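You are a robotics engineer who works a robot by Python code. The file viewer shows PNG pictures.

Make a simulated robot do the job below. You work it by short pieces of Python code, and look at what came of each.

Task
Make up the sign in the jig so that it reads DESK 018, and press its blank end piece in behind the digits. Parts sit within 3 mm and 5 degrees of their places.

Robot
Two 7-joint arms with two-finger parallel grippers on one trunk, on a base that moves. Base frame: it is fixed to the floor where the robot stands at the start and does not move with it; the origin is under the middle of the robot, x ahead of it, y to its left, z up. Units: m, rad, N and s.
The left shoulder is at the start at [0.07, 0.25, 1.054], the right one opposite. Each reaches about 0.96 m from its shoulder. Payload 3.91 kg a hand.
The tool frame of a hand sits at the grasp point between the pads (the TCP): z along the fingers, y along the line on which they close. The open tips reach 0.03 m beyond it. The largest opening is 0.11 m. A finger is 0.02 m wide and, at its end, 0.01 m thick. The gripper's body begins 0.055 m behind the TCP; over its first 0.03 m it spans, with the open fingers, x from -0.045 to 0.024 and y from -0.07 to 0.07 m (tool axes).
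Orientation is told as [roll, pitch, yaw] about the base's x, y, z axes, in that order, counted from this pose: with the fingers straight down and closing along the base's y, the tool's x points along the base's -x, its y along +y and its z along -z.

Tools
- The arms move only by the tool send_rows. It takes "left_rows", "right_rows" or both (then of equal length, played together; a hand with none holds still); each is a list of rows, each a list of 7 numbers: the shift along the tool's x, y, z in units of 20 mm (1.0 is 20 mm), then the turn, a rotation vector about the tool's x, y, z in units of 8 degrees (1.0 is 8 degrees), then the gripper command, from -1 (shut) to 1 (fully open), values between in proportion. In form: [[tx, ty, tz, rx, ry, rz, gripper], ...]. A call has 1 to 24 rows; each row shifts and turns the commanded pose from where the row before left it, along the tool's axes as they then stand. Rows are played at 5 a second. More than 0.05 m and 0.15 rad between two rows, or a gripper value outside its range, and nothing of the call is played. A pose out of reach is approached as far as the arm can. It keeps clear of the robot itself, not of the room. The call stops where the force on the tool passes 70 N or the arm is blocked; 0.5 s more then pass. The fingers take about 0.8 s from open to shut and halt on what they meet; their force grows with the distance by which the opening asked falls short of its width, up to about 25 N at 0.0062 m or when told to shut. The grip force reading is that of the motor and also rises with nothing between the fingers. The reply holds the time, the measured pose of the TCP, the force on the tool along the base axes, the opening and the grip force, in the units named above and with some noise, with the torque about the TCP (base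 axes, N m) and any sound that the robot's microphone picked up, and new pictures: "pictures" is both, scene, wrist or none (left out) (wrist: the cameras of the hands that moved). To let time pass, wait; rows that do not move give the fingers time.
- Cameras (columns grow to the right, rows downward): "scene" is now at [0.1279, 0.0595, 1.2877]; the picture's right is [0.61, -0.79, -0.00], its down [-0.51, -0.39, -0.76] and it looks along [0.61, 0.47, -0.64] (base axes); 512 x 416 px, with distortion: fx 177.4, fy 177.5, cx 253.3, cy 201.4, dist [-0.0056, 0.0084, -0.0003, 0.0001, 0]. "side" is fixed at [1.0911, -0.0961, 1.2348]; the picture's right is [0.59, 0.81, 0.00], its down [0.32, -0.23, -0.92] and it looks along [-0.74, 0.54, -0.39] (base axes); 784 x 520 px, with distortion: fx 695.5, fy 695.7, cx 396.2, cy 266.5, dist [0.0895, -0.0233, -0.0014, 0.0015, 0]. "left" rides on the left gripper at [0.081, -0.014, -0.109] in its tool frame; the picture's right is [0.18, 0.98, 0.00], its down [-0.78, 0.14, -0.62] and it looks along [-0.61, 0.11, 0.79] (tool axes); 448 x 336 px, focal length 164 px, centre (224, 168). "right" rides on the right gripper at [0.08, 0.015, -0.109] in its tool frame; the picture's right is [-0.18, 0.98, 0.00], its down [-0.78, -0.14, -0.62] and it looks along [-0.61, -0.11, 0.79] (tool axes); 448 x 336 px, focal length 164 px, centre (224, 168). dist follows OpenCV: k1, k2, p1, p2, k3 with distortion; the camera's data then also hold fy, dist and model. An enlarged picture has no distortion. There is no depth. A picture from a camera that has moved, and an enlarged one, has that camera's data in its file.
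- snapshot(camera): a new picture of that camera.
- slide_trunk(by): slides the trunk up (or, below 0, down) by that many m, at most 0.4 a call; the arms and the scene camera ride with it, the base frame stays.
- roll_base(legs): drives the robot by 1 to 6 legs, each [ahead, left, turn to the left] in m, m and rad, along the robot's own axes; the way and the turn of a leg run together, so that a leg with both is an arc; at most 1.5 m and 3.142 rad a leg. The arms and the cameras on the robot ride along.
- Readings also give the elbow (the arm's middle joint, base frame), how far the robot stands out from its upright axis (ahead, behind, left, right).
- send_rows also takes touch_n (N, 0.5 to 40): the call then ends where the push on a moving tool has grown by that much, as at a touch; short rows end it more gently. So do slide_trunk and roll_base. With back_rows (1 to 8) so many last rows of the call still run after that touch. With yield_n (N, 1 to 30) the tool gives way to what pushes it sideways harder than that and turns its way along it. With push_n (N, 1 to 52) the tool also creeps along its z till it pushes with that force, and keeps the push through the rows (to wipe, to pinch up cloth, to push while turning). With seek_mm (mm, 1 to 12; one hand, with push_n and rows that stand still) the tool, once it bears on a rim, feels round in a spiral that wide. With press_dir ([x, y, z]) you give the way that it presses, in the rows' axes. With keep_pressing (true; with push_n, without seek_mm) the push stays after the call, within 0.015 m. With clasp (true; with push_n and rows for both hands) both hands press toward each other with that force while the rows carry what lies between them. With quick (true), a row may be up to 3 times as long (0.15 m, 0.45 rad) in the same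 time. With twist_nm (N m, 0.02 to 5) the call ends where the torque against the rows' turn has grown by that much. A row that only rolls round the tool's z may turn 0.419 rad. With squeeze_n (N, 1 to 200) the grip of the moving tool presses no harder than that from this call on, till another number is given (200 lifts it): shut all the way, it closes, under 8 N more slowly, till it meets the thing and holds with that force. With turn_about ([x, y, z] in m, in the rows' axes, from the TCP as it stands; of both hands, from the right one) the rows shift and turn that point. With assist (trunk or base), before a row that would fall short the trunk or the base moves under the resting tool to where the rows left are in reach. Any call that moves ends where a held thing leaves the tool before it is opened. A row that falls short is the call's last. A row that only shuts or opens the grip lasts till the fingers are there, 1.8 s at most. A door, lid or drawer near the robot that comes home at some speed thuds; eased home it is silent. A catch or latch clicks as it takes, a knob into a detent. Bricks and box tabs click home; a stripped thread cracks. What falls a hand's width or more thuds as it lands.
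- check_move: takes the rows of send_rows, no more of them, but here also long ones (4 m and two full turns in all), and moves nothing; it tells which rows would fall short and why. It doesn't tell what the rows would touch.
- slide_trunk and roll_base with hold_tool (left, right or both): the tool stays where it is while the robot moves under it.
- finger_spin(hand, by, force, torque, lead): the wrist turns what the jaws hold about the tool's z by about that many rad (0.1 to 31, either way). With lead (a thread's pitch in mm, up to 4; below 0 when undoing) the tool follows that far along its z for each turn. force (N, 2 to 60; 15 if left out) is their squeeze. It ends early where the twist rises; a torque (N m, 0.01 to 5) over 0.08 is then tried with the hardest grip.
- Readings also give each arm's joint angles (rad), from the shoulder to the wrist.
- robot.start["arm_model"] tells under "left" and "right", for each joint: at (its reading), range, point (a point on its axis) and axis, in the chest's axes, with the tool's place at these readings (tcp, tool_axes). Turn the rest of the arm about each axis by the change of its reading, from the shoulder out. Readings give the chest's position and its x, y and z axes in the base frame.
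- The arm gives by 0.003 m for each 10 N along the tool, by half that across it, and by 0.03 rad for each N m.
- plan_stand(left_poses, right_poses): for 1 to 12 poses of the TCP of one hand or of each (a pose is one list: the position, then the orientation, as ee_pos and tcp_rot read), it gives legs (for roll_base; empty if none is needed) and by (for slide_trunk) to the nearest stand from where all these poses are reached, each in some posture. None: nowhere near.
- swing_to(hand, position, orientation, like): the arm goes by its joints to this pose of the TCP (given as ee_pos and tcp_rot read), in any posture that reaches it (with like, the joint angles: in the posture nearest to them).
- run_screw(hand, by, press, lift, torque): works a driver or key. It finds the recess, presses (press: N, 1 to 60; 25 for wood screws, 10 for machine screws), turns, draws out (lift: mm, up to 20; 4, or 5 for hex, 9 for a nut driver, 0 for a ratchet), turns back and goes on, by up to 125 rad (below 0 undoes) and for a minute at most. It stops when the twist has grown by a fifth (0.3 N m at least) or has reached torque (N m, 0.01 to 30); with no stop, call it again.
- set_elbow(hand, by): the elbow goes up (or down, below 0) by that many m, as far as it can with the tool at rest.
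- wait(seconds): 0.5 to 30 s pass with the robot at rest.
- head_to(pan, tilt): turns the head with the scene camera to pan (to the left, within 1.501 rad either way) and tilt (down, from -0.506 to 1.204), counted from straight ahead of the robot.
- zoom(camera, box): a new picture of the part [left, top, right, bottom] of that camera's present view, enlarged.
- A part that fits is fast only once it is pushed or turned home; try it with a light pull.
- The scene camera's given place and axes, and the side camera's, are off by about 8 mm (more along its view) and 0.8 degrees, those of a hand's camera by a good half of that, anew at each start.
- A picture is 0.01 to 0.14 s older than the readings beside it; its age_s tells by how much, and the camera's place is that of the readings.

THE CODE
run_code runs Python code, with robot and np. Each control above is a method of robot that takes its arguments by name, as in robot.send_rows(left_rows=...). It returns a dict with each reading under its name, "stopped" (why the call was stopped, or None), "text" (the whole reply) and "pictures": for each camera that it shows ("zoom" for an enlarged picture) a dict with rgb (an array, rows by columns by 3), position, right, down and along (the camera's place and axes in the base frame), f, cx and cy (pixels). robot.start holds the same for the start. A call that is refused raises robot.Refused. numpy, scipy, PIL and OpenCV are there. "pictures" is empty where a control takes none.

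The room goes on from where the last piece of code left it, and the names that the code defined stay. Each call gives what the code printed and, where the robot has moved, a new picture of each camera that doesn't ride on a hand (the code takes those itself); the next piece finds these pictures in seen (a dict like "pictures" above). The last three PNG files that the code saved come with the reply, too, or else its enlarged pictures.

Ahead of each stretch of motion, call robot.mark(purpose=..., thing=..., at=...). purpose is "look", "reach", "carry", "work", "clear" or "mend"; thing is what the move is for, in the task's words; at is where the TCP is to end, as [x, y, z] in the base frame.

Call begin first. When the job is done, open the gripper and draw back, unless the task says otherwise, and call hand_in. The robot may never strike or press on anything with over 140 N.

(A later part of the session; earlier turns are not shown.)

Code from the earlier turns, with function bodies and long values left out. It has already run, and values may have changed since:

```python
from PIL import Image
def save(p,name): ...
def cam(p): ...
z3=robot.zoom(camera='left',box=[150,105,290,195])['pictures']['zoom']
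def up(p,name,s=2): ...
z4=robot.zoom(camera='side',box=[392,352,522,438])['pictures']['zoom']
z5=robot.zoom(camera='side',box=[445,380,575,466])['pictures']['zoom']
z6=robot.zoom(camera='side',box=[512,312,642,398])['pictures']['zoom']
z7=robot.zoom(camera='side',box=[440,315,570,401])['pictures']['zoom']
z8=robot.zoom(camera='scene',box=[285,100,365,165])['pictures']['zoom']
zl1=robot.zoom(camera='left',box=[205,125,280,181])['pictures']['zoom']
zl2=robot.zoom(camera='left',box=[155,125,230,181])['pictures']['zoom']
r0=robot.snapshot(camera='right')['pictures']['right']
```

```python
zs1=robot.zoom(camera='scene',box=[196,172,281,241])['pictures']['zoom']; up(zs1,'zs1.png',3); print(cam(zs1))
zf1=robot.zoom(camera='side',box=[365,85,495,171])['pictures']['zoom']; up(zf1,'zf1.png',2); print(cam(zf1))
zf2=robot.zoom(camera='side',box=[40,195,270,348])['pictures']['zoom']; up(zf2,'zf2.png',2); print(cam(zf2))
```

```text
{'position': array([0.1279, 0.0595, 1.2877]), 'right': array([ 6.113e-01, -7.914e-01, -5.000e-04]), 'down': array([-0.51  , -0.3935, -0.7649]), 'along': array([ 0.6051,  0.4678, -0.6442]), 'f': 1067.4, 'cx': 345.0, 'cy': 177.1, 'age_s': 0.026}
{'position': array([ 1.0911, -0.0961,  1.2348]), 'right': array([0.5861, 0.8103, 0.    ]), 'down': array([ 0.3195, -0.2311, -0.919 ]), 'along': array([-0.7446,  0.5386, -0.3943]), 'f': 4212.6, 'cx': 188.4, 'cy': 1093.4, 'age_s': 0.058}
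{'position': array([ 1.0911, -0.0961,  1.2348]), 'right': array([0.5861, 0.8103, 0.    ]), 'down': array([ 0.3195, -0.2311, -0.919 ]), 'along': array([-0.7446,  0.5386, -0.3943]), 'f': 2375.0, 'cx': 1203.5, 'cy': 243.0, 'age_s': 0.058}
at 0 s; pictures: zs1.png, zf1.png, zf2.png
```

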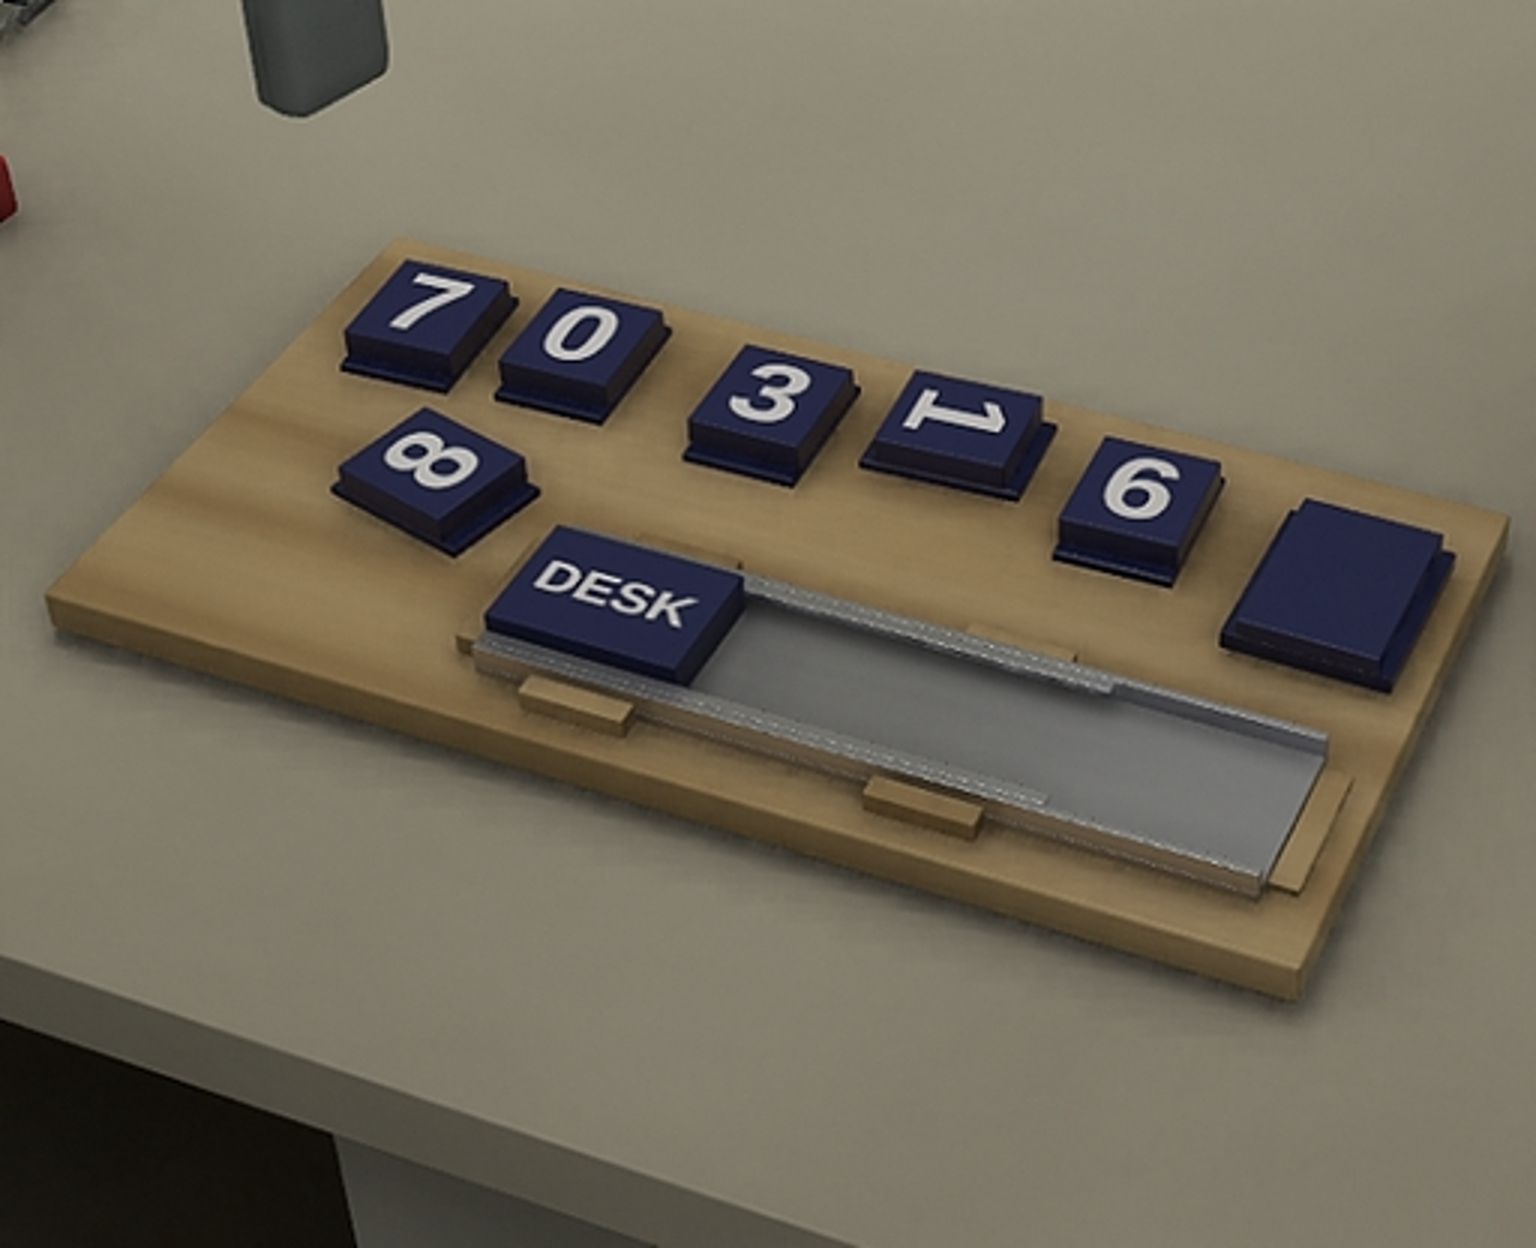

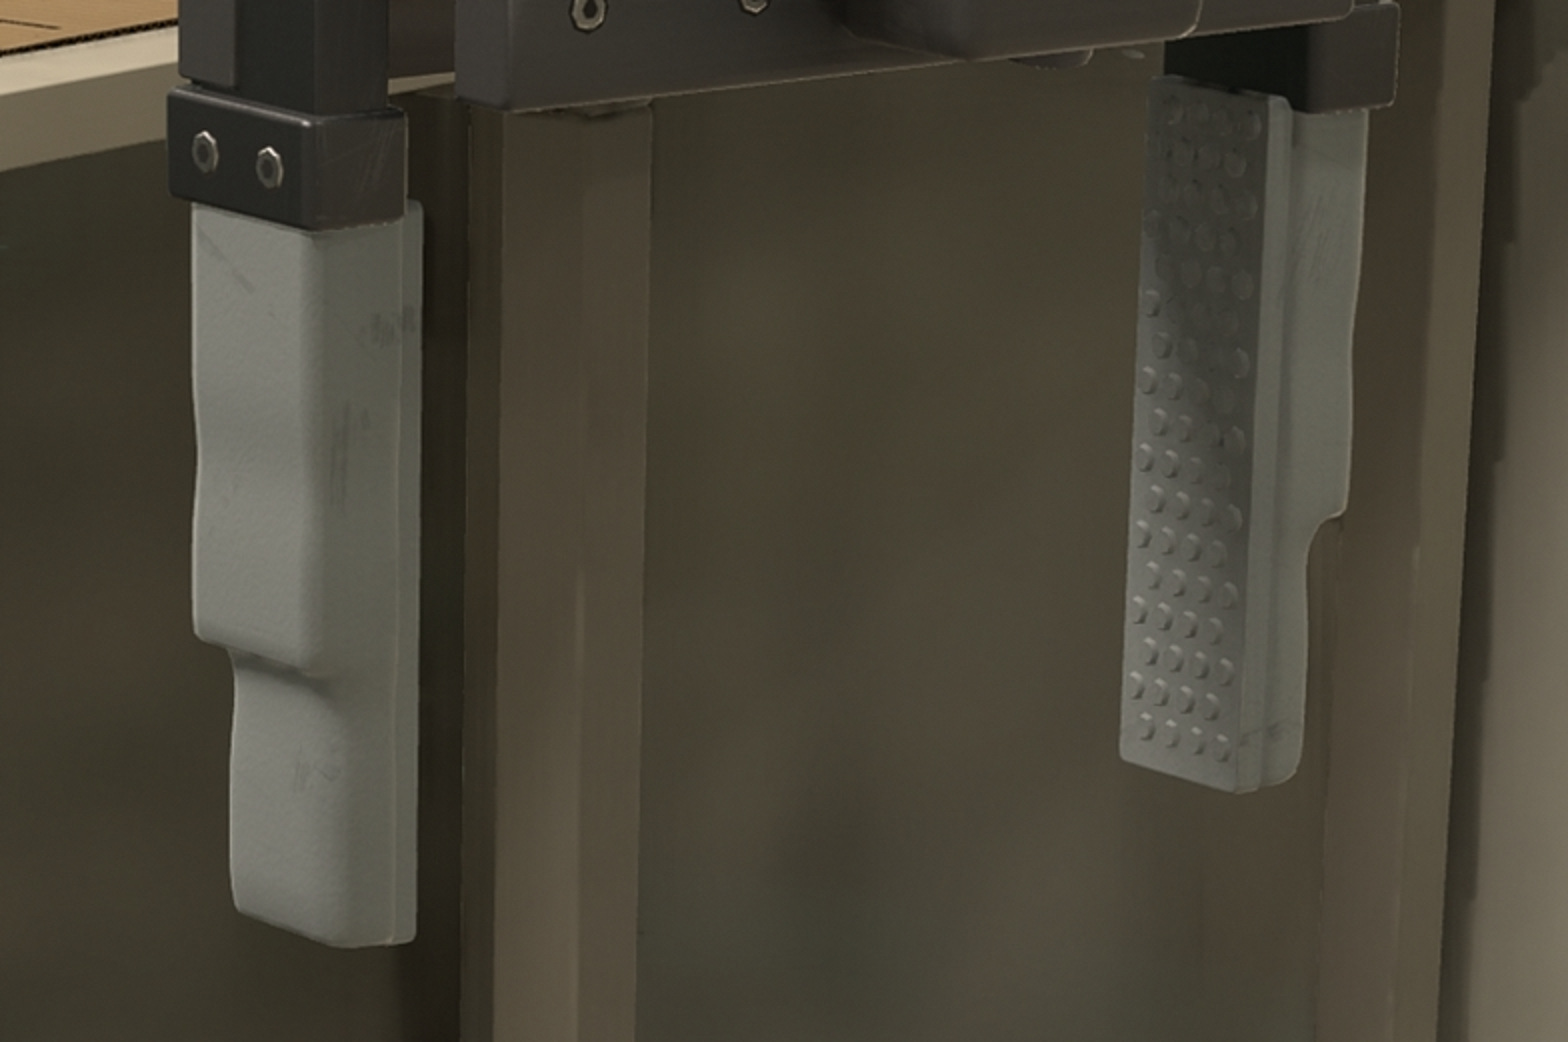

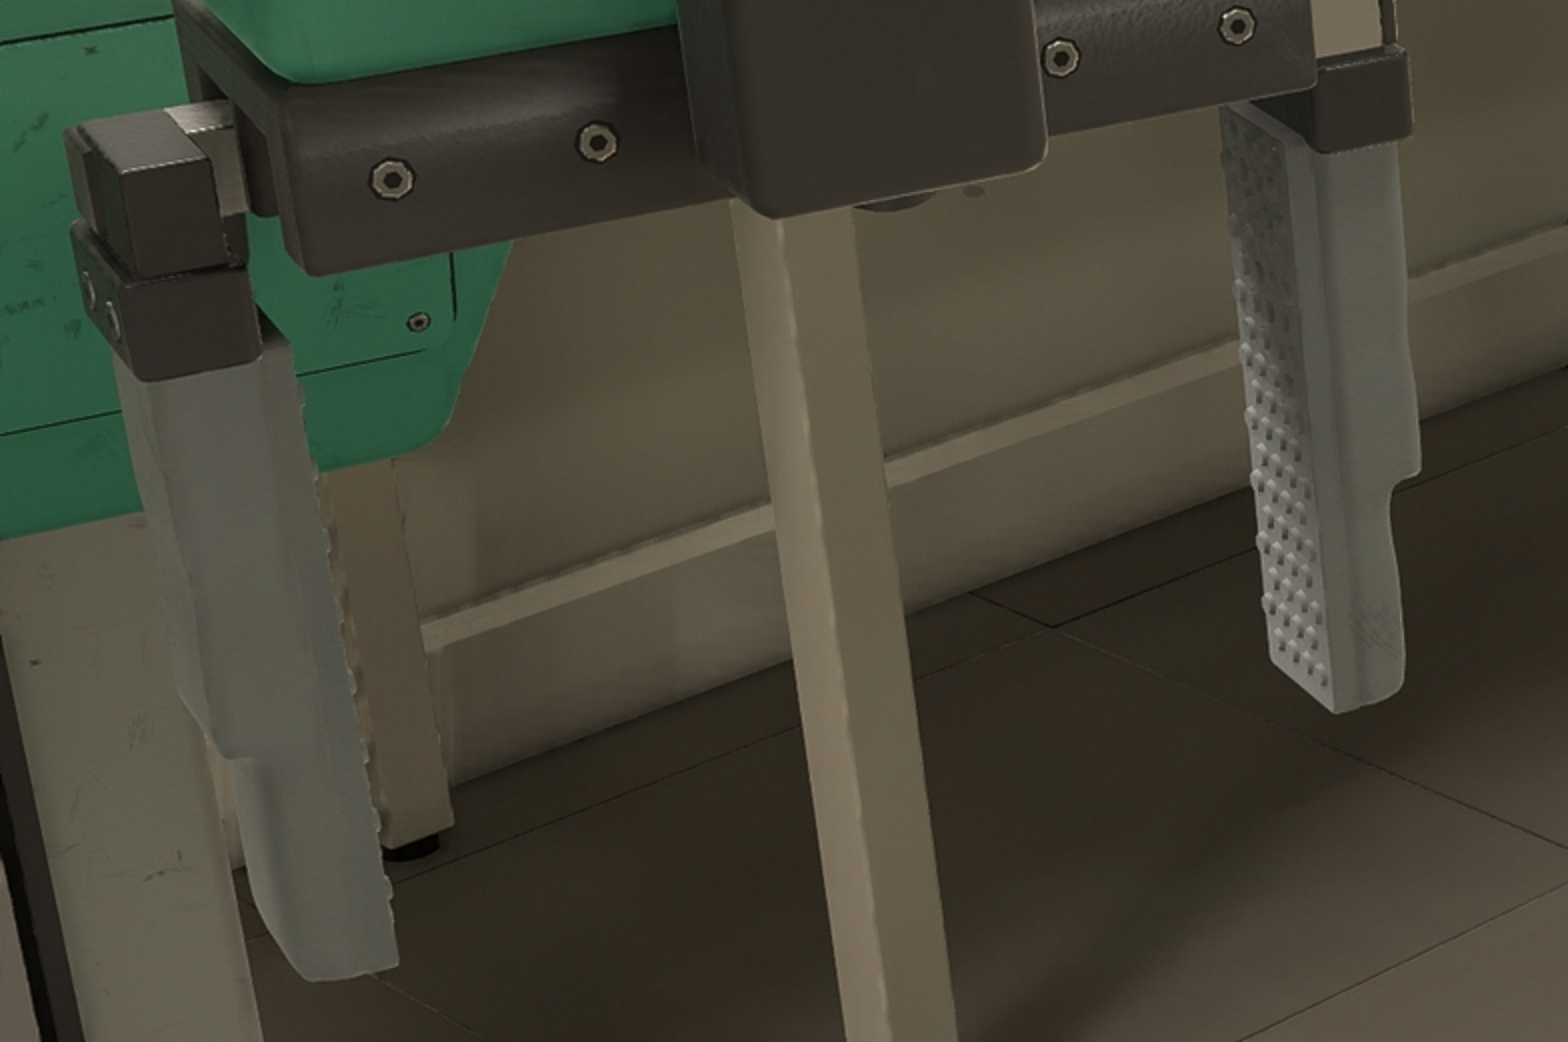

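```python
zr1=robot.zoom(camera='right',box=[340,38,448,128])['pictures']['zoom']; up(zr1,'zr1.png',3); print(cam(zr1))
from scipy.spatial.transform import Rotation as Ro
from scipy.optimize import least_squares
obs=[] # (camname, pic, scale, pointname, u, v)
def add(cn,p,s,name,pts):
    for k,uv in zip(['NL','NR','FR','FL'],pts):
        if uv is not None: obs.append((cn,p,s,name+'_'+k,uv[0],uv[1]))
add('side',z6,2,'8',[(411,237),(197,329),(411,440),(625,344)])
add('side',z6,2,'7',[(942,276),(835,386),(1148,479),(1249,364)])
add('side',z6,2,'0',[(800,444),(685,559),(1007,663),(1119,541)])
add('side',z6,2,'3',[(528,646),(391,772),(717,890),(847,757)])
add('side',z7,2,'D',[(686,286),(439,469),(734,575),(975,387)])
add('side',z5,2,'1',[(1211,58),(1058,219),(1365,328),(1510,159)])
add('side',z5,2,'6',[(829,265),(669,419),(1017,556),(1168,395)])
add('side',z5,2,'B',[(350,447),(122,632),(609,862),(827,662)])
add('left',zl1,3,'8',[(971,345),(736,308),(686,490),(914,521)])
add('left',zl1,3,'7',[(1149,615),(947,634),(950,812),(1145,792)])
add('left',zl1,3,'0',[(859,658),(664,676),(673,848),(862,831)])
add('left',zl1,3,'3',[(489,665),(295,682),(315,853),(504,837)])
add('left',zl1,3,'D',[(513,148),(146,177),(176,402),(526,375)])
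add('left',zl2,3,'1',[(1091,741),(878,767),(915,911),(1123,887)])
add('left',zl2,3,'6',[(730,708),(542,726),(596,895),(779,877)])
add('left',zl2,3,'B',[(368,632),(139,646),(230,892),(445,879)])
add('scene',zs1,3,'7',[(345,331),(449,353),(509,280),(406,260)])
add('scene',zs1,3,'0',[(498,360),(604,384),(663,310),(559,288)])
add('scene',zs1,3,'3',[(687,421),(797,446),(854,368),(745,344)])
add('scene',zs1,3,'1',[(876,435),(1006,462),(1042,395),(916,370)])
add('scene',zs1,3,'6',[(1058,519),(1180,544),(1221,460),(1103,437)])
add('scene',zs1,3,'8',[(338,468),(440,520),(525,457),(425,407)])
add('scene',zs1,3,'D',[(484,613),(678,671),(744,577),(557,525)])
add('scene',zs1,3,'B',[(1235,617),(1381,655),(1443,535),(1305,499)])
fing=[('side',zf1,2,'left',-1,1,1119,762),('side',zf1,2,'left',1,1,1237,797),('side',zf1,2,'left',1,-1,416,942),
      ('side',zf2,2,'right',-1,1,1271,662),('side',zf2,2,'right',1,1,1335,715),('side',zf2,2,'right',1,-1,400,966)]
def camRT(p,d=None):
    R=np.array([p['right'],p['down'],p['along']]).T
    U,_,Vt=np.linalg.svd(R); R=U@Vt
    c=np.array(p['position'],float)
    if d is not None:
        c=c+R@d[:3]; R=R@Ro.from_rotvec(d[3:6]).as_matrix()
    return R,c
def proj(p,X,d=None,s=1):
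    R,c=camRT(p,d); q=(np.asarray(X)-c)@R
    return np.stack([(p['f']*q[...,0]/q[...,2]+p['cx'])*s,(p['f']*q[...,1]/q[...,2]+p['cy'])*s],-1)
def back(p,uv,z,d=None,s=1):
    R,c=camRT(p,d); r=R@np.array([(uv[0]/s-p['cx'])/p['f'],(uv[1]/s-p['cy'])/p['f'],1]); return c+r*(z-c[2])/r[2]
names=sorted({o[3] for o in obs}); cams=['side','left','scene']
X0=[]
for n in names:
    o=[o for o in obs if o[3]==n and o[0]=='left'][0]; X0.append(back(o[1],o[4:6],0.78,None,o[2])[:2])
def unpack(x):
    D={c:x[6*i:6*i+6] for i,c in enumerate(cams)}; zt,zD,zB,hw,tip=x[18:23]
    P={n:np.r_[x[23+2*i:25+2*i], zD if n[0]=='D' else zB if n[0]=='B' else zt] for i,n in enumerate(names)}
    return D,P,hw,tip
def res(x):
    D,P,hw,tip=unpack(x); r=[]
    for cn,p,s,n,u,v in obs: r+=list((proj(p,P[n],D[cn],s)-[u,v])/1.5)
    for cn,p,s,h,sx,sy,u,v in fing:
        X=np.array(robot.start[h+'_ee_pos'])+[sx*hw,sy*0.055,-tip]; r+=list((proj(p,X,D[cn],s)-[u,v])/8)
    for c in cams:
        k=0.55 if c=='left' else 1
        r+=list(D[c][:3]/(0.006*k))+list(D[c][3:]/(0.009*k))
    r+=[(hw-0.01)/0.002,(tip-0.03)/0.003]
    return np.array(r)
sol=least_squares(res,np.r_[np.zeros(18),.78,.78,.78,.01,.03,np.ravel(X0)],x_scale=0.001)
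D,P,hw,tip=unpack(sol.x); np.set_printoptions(precision=4,suppress=True,linewidth=150)
print(sol.cost,D,hw,tip); print(sol.fun[-32:])
for t in '87031 6DB'.replace(' ',''):
    c=[P[t+'_'+k] for k in ['NL','NR','FR','FL']]
    ex=(c[2]+c[3]-c[0]-c[1])/2; ey=(c[0]+c[3]-c[1]-c[2])/2
    print(t,np.mean(c,0),'lx %.4f ly %.4f'%(np.linalg.norm(ex),np.linalg.norm(ey)),np.degrees(np.arctan2(ex[1],ex[0])),np.degrees(np.arctan2(-ey[0],ey[1])))
```

```text
{'position': array([0.4944, 0.0726, 1.1156]), 'right': array([ 0.1766,  0.9843, -0.0022]), 'down': array([ 0.7767, -0.138 ,  0.6145]), 'along': array([ 0.6045, -0.1102, -0.7889]), 'f': 614.3, 'cx': -388.3, 'cy': 485.3, 'age_s': 0.05}
54.22842370378632 {'side': array([ 0.0028, -0.0009,  0.0033,  0.004 ,  0.0053, -0.004 ]), 'left': array([ 0.0007,  0.0015,  0.0026, -0.0013,  0.0056, -0.0001]), 'scene': array([ 0.004 ,  0.0057, -0.0084,  0.0019, -0.0001,  0.0001])} 0.009375618418368184 0.029197524551623975
[-0.0073 -0.2079 -0.7625 -0.4527  0.796  -0.3641 -0.4194  0.4933 -0.6338  0.4473  0.8594  0.3204  0.474  -0.1553  0.548   0.4497  0.5914 -0.4435
  0.2141  0.447   0.7863 -0.2536  1.1293 -0.02    0.6664  0.9577 -1.3972  0.2073 -0.0068  0.0146 -0.3122 -0.2675]
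8 [0.5356 0.5656 0.7732] lx 0.0314 ly 0.0357 1.638678317148971 1.3685897640692597
7 [0.5828 0.6164 0.7732] lx 0.0357 ly 0.0316 18.840636241797068 18.17055011073889
0 [0.5988 0.5736 0.7732] lx 0.0359 ly 0.0312 17.59698570909692 17.52343031050044
3 [0.6106 0.5157 0.7732] lx 0.0357 ly 0.0315 16.173282485764567 16.558719176971852
1 [0.6333 0.4703 0.7732] lx 0.0314 ly 0.0355 18.933571971151245 18.791306966373995
6 [0.6383 0.415  0.7732] lx 0.0356 ly 0.0315 17.587824816828874 17.637436210891675
D [0.5241 0.4897 0.7765] lx 0.0364 ly 0.0516 15.758003999617761 15.563184755307734
B [0.6413 0.3559 0.7732] lx 0.0508 ly 0.0367 14.664631719057997 14.686123856490596
at 0 s; pictures: zr1.png
```

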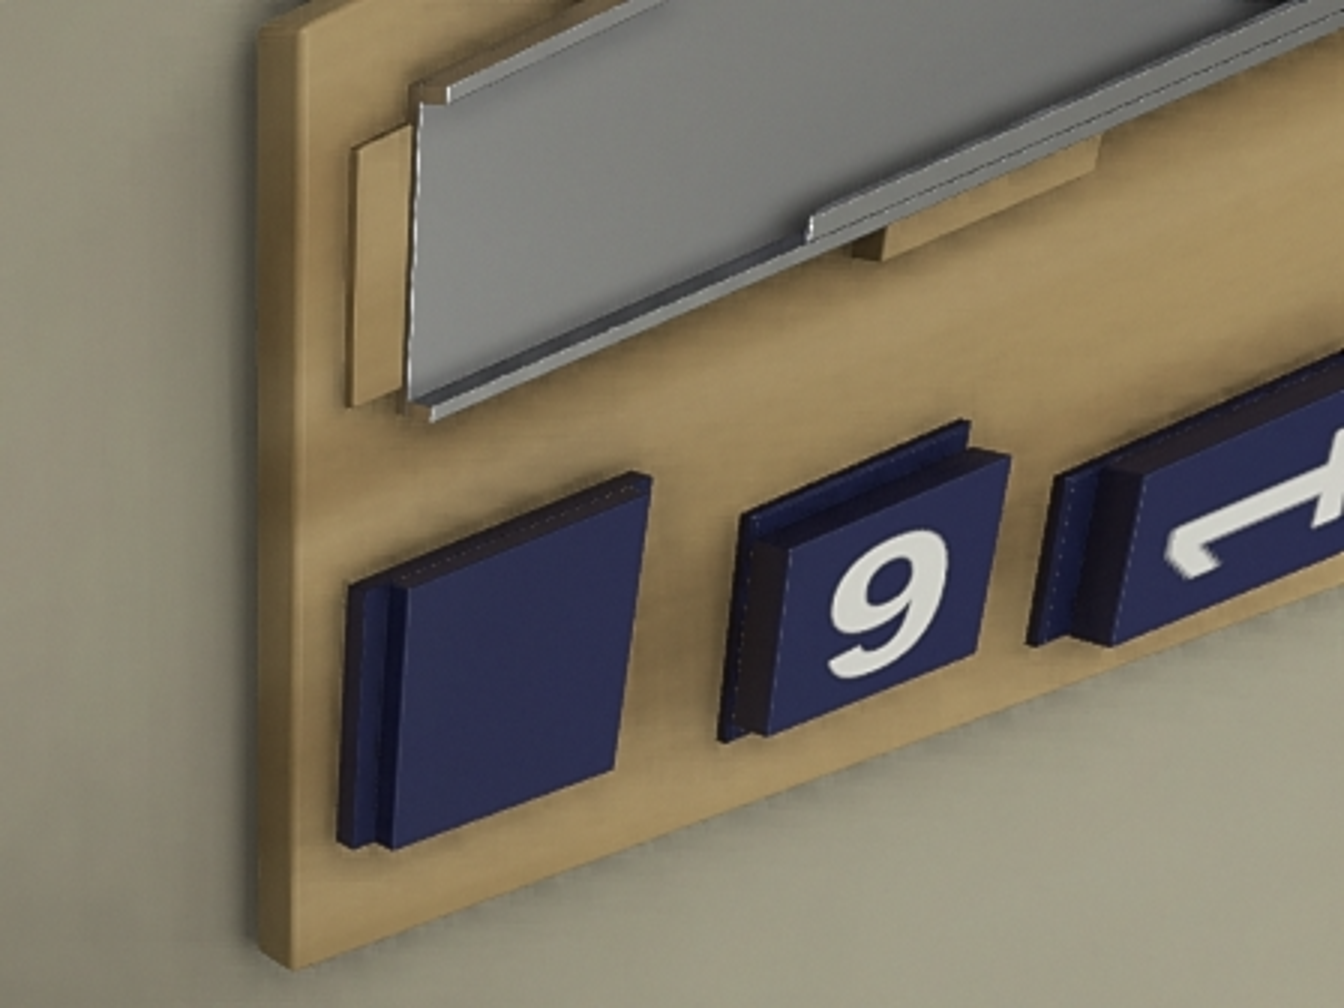

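```python
def ray(p,uv,d,s):
    R,c=camRT(p,d); r=R@np.array([(uv[0]/s-p['cx'])/p['f'],(uv[1]/s-p['cy'])/p['f'],1]); return c,r/np.linalg.norm(r)
def tri(*a):
    A=np.zeros((3,3));b=np.zeros(3)
    for c,r in a:
        M=np.eye(3)-np.outer(r,r);A+=M;b+=M@c
    X=np.linalg.solve(A,b); return X,[np.linalg.norm(np.cross(X-c,r)) for c,r in a]
def onplane(cr,P0,n):
    c,r=cr; return c+r*((P0-c)@n)/(r@n)
S=D['side']
a=np.radians(15.65); U=np.array([np.cos(a),np.sin(a),0]); V=np.array([-np.sin(a),np.cos(a),0]); Z=np.array([0,0,1.])
O=np.mean([P['D_'+k] for k in ['NR','FR']],0); O[2]=0
loc=lambda X:np.array([(X-O)@U,(X-O)@V,X[2]])*1000
X,e=tri(ray(z4,(539,851),S,2),ray(zl2,(108,496),D['left'],3),ray(zs1,(1329,733),D['scene'],3)); print('far wall end top outer',loc(X),e); E=X
X,e=tri(ray(z4,(801,578),S,2),ray(zl2,(437,434),D['left'],3)); print('far lip',loc(X),e)
X,e=tri(ray(z4,(486,440),S,2),ray(zl2,(371,211),D['left'],3),ray(zs1,(1049,795),D['scene'],3)); print('near lip',loc(X),e)
for uv in [(111,655),(132,662),(133,714),(111,708),(110,733),(517,843),(539,851),(537,905),(536,931)]:
    print(uv,loc(onplane(ray(z4,uv,S,2),E,V)))
for uv in [(459,431),(486,440),(801,578),(830,588)]: print(uv,loc(back(z4,uv,E[2],S,2)))
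for uv in [(1026,449),(1008,442),(632,307)]: print(uv,loc(back(z7,uv,E[2],S,2)))
# tile 6 right face
def tile(t):
    c=[P[t+'_'+k] for k in ['NL','NR','FR','FL']]
    ex=(c[2]+c[3]-c[0]-c[1])/2; ey=(c[0]+c[3]-c[1]-c[2])/2
    an=(np.arctan2(ex[1],ex[0])+np.arctan2(-ey[0],ey[1]))/2
    return np.mean(c,0),an,np.array([np.cos(an),np.sin(an),0]),np.array([-np.sin(an),np.cos(an),0])
c,an,ex,ey=tile('6')
for uv in [(622,497),(623,480),(630,472),(666,480),(1015,622),(1049,640),(1048,671)]:
    X=onplane(ray(z5,uv,S,2),c-ey*0.0158,ey)-c; print('6',uv,1000*X@ex,1000*X[2])
c,an,ex,ey=tile('B')
for uv in [(582,980),(583,931),(608,905),(826,683),(845,691),(843,735)]:
    X=onplane(ray(z5,uv,S,2),c+ex*0.0255,ex)-c; print('B',uv,1000*X@ey,1000*X[2])
print(O)
```

```text
far wall end top outer [  24.1559 -148.8788  771.4053] [np.float64(0.0001593770505171254), np.float64(0.0003661283556894582), np.float64(0.0003637781189350159)]
far lip [ 18.2841 -96.4688 771.2846] [np.float64(0.0001482593987617708), np.float64(0.00014825939876167546)]
near lip [-19.5299 -95.9806 771.5763] [np.float64(9.059180614200012e-05), np.float64(0.00045837053004040777), np.float64(0.00047266618222810484)]
(111, 655) [ -25.6871 -148.8788  771.5333]
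(132, 662) [ -23.1506 -148.8788  771.8238]
(133, 714) [ -22.9594 -148.8788  765.9977]
(111, 708) [ -25.622  -148.8788  765.5293]
(110, 733) [ -25.7124 -148.8788  762.6325]
(517, 843) [  21.8668 -148.8788  771.2211]
(539, 851) [  24.3448 -148.8788  771.4431]
(537, 905) [  24.3269 -148.8788  765.4406]
(536, 931) [  24.3141 -148.8788  762.5357]
(459, 431) [-22.6155 -96.2158 771.4053]
(486, 440) [-19.5608 -95.8541 771.4053]
(801, 578) [ 18.4673 -96.4906 771.4053]
(830, 588) [ 21.6126 -96.1602 771.4053]
(1026, 449) [ 25.2298  51.2489 771.4053]
(1008, 442) [ 22.9525  51.367  771.4053]
(632, 307) [-24.8753  51.6722 771.4053]
6 (622, 497) -22.046917803716894 -10.49783950250216
6 (623, 480) -22.073331057699733 -8.595334877956716
6 (630, 472) -21.412266263798678 -7.415978529805245
6 (666, 480) -17.65107170032456 -6.718647183086013
6 (1015, 622) 18.303617492923227 -6.977403795849546
6 (1049, 640) 21.75159276295251 -7.44281195224783
6 (1048, 671) 21.948723826866964 -10.771478582521699
B (582, 980) -21.56664067412483 -10.522092356911262
B (583, 931) -22.01794028508219 -5.0522538532887795
B (608, 905) -18.009316472718712 -4.722347717530329
B (826, 683) 18.341304635253493 -2.2914506351571218
B (845, 691) 22.081579443047364 -5.301092606445623
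B (843, 735) 22.43267404490248 -10.303315373342837
[0.531  0.4648 0.    ]
at 0 s; pictures: none, as the robot has not moved
```

```python
import cv2
def rect(p,d,c,ex,ey,hx,hy,res=0.0001):
    # image up = ex, image left = ey
    xs=np.arange(hx,-hx,-res); ys=np.arange(hy,-hy,-res)
    G=c+xs[:,None,None]*ex+ys[None,:,None]*ey
    uv=proj(p,G,d).astype(np.float32)-0.5
    return cv2.remap(np.asarray(p['rgb']).astype(np.uint8),uv[...,0],uv[...,1],cv2.INTER_CUBIC)
ims=[]
for t,p,k in [('0',z6,0),('8',z6,1),('3',z6,0),('6',z5,0),('1',z5,-1)]:
    c,an,ex,ey=tile(t); an+=k*np.pi/2; ex=np.array([np.cos(an),np.sin(an),0]); ey=np.cross(Z,ex)
    im=rect(p,S,c,ex,ey,0.017,0.015); ims.append(im)
    m=im[...,0]>130; yy,xx=np.nonzero(m); print(t,np.degrees(an),yy.min(),yy.max(),xx.min(),xx.max(),yy.mean(),xx.mean())
Image.fromarray(np.hstack(ims)).save('gl.png')
R0=np.diag([-1.,1,-1])
def Rtool(rpy): return Ro.from_euler('xyz',rpy).as_matrix()@R0
def gcmd(w): return float(np.clip(2*w/0.11-1,-1,1))
def rows_from(p0,Ra,poses):
    rows=[]
    for p,R,g in poses:
        rows.append([*(Ra.T@(p-p0)/0.02),*(Ro.from_matrix(Ra.T@R).as_rotvec()/np.radians(8)),g]); p0,Ra=p,R
    return [[float(v) for v in r] for r in rows]
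a=np.radians(15.42); U=np.array([np.cos(a),np.sin(a),0]); V=np.array([-np.sin(a),np.cos(a),0])
st=robot.start
def PY(p,y): return (np.array(p,float),Rtool([0,0,np.radians(y)]),0)
M=O-0.12*V
seq=[PY([.5988,.5736,.80],-72.4),PY([M[0],M[1],.80],-74.6),PY([.6333,.4703,.80],-161.1),PY([M[0],M[1],.80],-74.6),PY([.5356,.5656,.80],1.5),PY([M[0],M[1],.80],-74.6),PY([.6413,.3559,.80],14.7),PY([M[0],M[1],.80],-74.6)]
r=robot.check_move(left_rows=rows_from(np.array(st['left_ee_pos']),Rtool(st['left_tcp_rot']),seq)); print(r['text'])
for i in range(3):
    r=robot.snapshot(camera='left'); print(r['text'])
```

```text
0 17.560208009798682 49 293 58 222 170.62002012916213 139.8062568145601
8 91.50363404060911 37 281 57 228 159.91411135958762 142.6689155895842
3 16.36600083136821 51 295 54 225 175.2624391563007 150.52366143861548
6 17.612630513860275 51 294 58 225 175.5971351835273 138.33270936762432
1 -71.13756053123738 57 301 77 242 192.67309433761253 154.29036382038032
every row is in reach
taken
taken
taken
at 0 s; pictures: scene, side, gl.png
```

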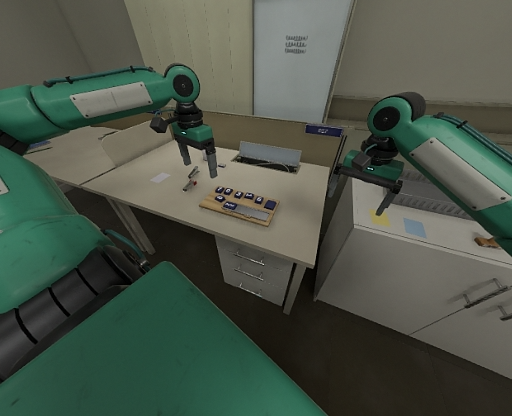

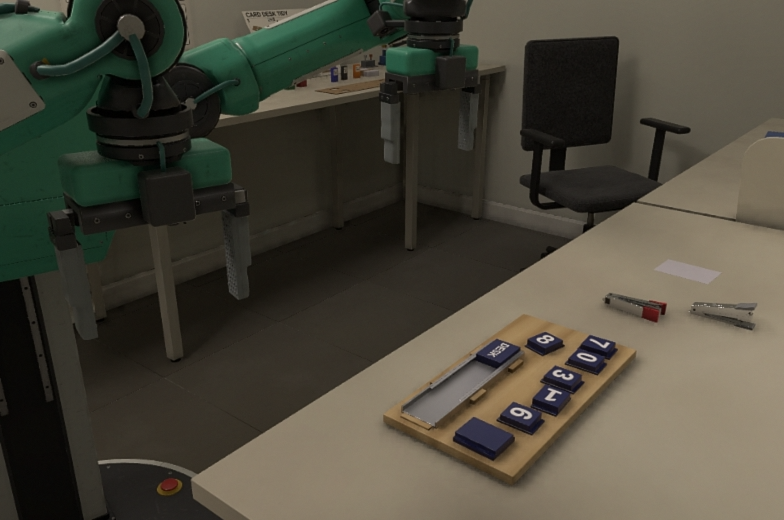

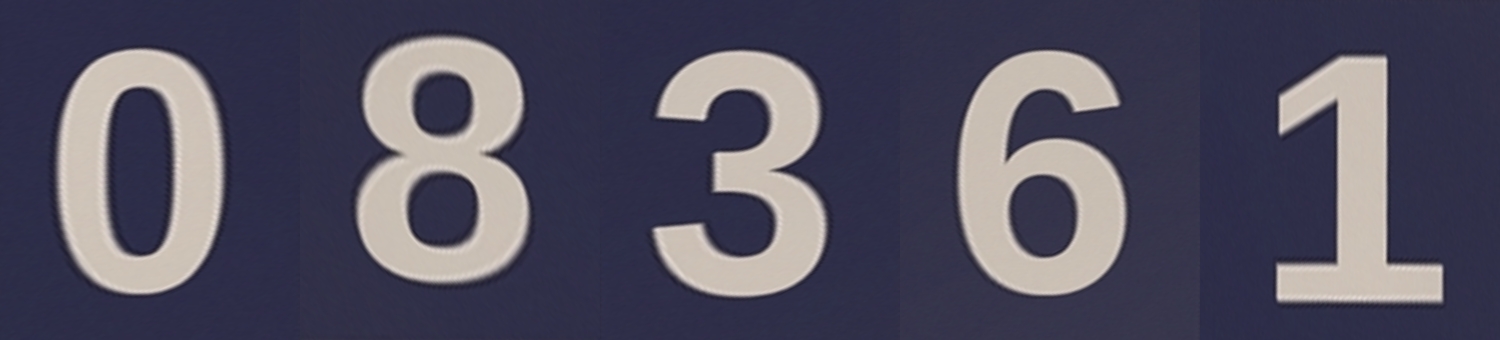

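```python
from math import comb
cmd={'p':np.array(st['left_ee_pos']),'rpy':np.array(st['left_tcp_rot'],float),'g':1.0}
log=[]
def bez(C,n=400):
    C=np.array(C,float); k=len(C)-1; t=np.linspace(0,1,n)[:,None]
    return sum(comb(k,i)*t**i*(1-t)**(k-i)*C[i] for i in range(k+1))
def ease(t,acc=0.3):
    t=np.clip(t,0,1); v=1/(1-acc)
    return np.where(t<acc,v*t*t/(2*acc),np.where(t>1-acc,1-v*(1-t)**2/(2*acc),v*(t-acc/2)))
def plan(ctrl,n,yaw=None,g=None,rw=(0,1),gw=(0,0.7),rp=(0,0),acc=0.4):
    B=bez([cmd['p']]+list(ctrl)); L=np.r_[0,np.cumsum(np.linalg.norm(np.diff(B,axis=0),axis=1))]
    r1=cmd['rpy'] if yaw is None else np.array([rp[0],rp[1],np.radians(yaw)]); g1=cmd['g'] if g is None else g
    out=[]
    for i in range(1,n+1):
        t=i/n; s=float(ease(t,acc))*L[-1]
        p=np.array([np.interp(s,L,B[:,k]) for k in range(3)]) if L[-1]>0 else B[0]
        q=float(ease((t-rw[0])/(rw[1]-rw[0]),0.2)); h=float(np.clip((t-gw[0])/(gw[1]-gw[0]),0,1))
        out.append((p,cmd['rpy']+(r1-cmd['rpy'])*q,cmd['g']+(g1-cmd['g'])*h))
    return out
def show(r):
    print('t',r['time_s'],'stopped',r['stopped'],'pos',r['left_ee_pos'],'rot',np.degrees(r['left_tcp_rot']),'F',r['left_force'],'T',r['left_torque'],'w',r['left_grip_width'],'gf',r['left_grasp_force'])
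    print('   cmd',cmd['p'],np.degrees(cmd['rpy']),'q',r['left_joint angles'],'chest',r['chest position'])
    for ln in r['text'].split('\n'):
        if not ln.startswith(('left_','right_','time_s','trunk travel','robot x','stands out','chest','head pan')): print('   >',ln)
def play(poses,**kw):
    rows=rows_from(cmd['p'],Rtool(cmd['rpy']),[(p,Rtool(q),g) for p,q,g in poses])
    r=robot.send_rows(left_rows=rows,**kw)
    if r['stopped']:
        q=np.array(r['left_tcp_rot'],float); q[2]+=2*np.pi*np.round((poses[-1][1][2]-q[2])/(2*np.pi))
        cmd.update(p=np.array(r['left_ee_pos']),rpy=q,g=poses[-1][2])
    else: cmd.update(p=poses[-1][0].copy(),rpy=poses[-1][1].copy(),g=poses[-1][2])
    log.append(r); show(r); return r
def zoomat(camera,X,half,name,s=2,ref=None):
    ref=ref or (robot.snapshot(camera=camera)['pictures'][camera])
    u,v=proj(ref,np.array(X),D.get(camera)); H,W=ref['rgb'].shape[:2]; hv=half*H/W
    z=robot.zoom(camera=camera,box=[int(u-half),int(v-hv),int(u-half)+int(2*half),int(v-hv)+int(round(2*hv))])['pictures']['zoom']
    if name: up(z,name,s)
    return z
c0,an0,_,_=tile('0')
robot.mark(purpose='reach',thing='digit 0',at=[float(c0[0]),float(c0[1]),0.799])
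T=np.array([c0[0],c0[1],0.818])
h0=play(plan([T+[-0.05,-0.03,0.14],T+[0,0,0.07],T],15,yaw=np.degrees(an0)-90,g=gcmd(0.048),rw=(0,0.9)))
h0s=zoomat('side',c0+[0,0,0.012],65,'a.png',2)
h0l=zoomat('left',c0+[0,0,0.005],50,'b.png',3)
h0f=robot.snapshot(camera='left')['pictures']['left']; up(h0f,'c.png',3)
```

```text
t 4.0 stopped None pos [0.5991, 0.5718, 0.8186] rot [  0.0573  -0.1146 -72.4219] F [0.2, 0.5, -0.1] T [-0.01, -0.01, -0.02] w 0.0477 gf 0.0
   cmd [0.5988 0.5736 0.818 ] [  0.       0.     -72.4398] q [-0.969, 2.103, 0.52, 1.398, 1.981, -1.136, -1.154] chest [0.0046, 0.0015, 1.0537]
   > left joints allow a turn about the tool's z of: [1.745, -4.538]
at 4 s; pictures: scene, side, a.png, b.png, c.png
```

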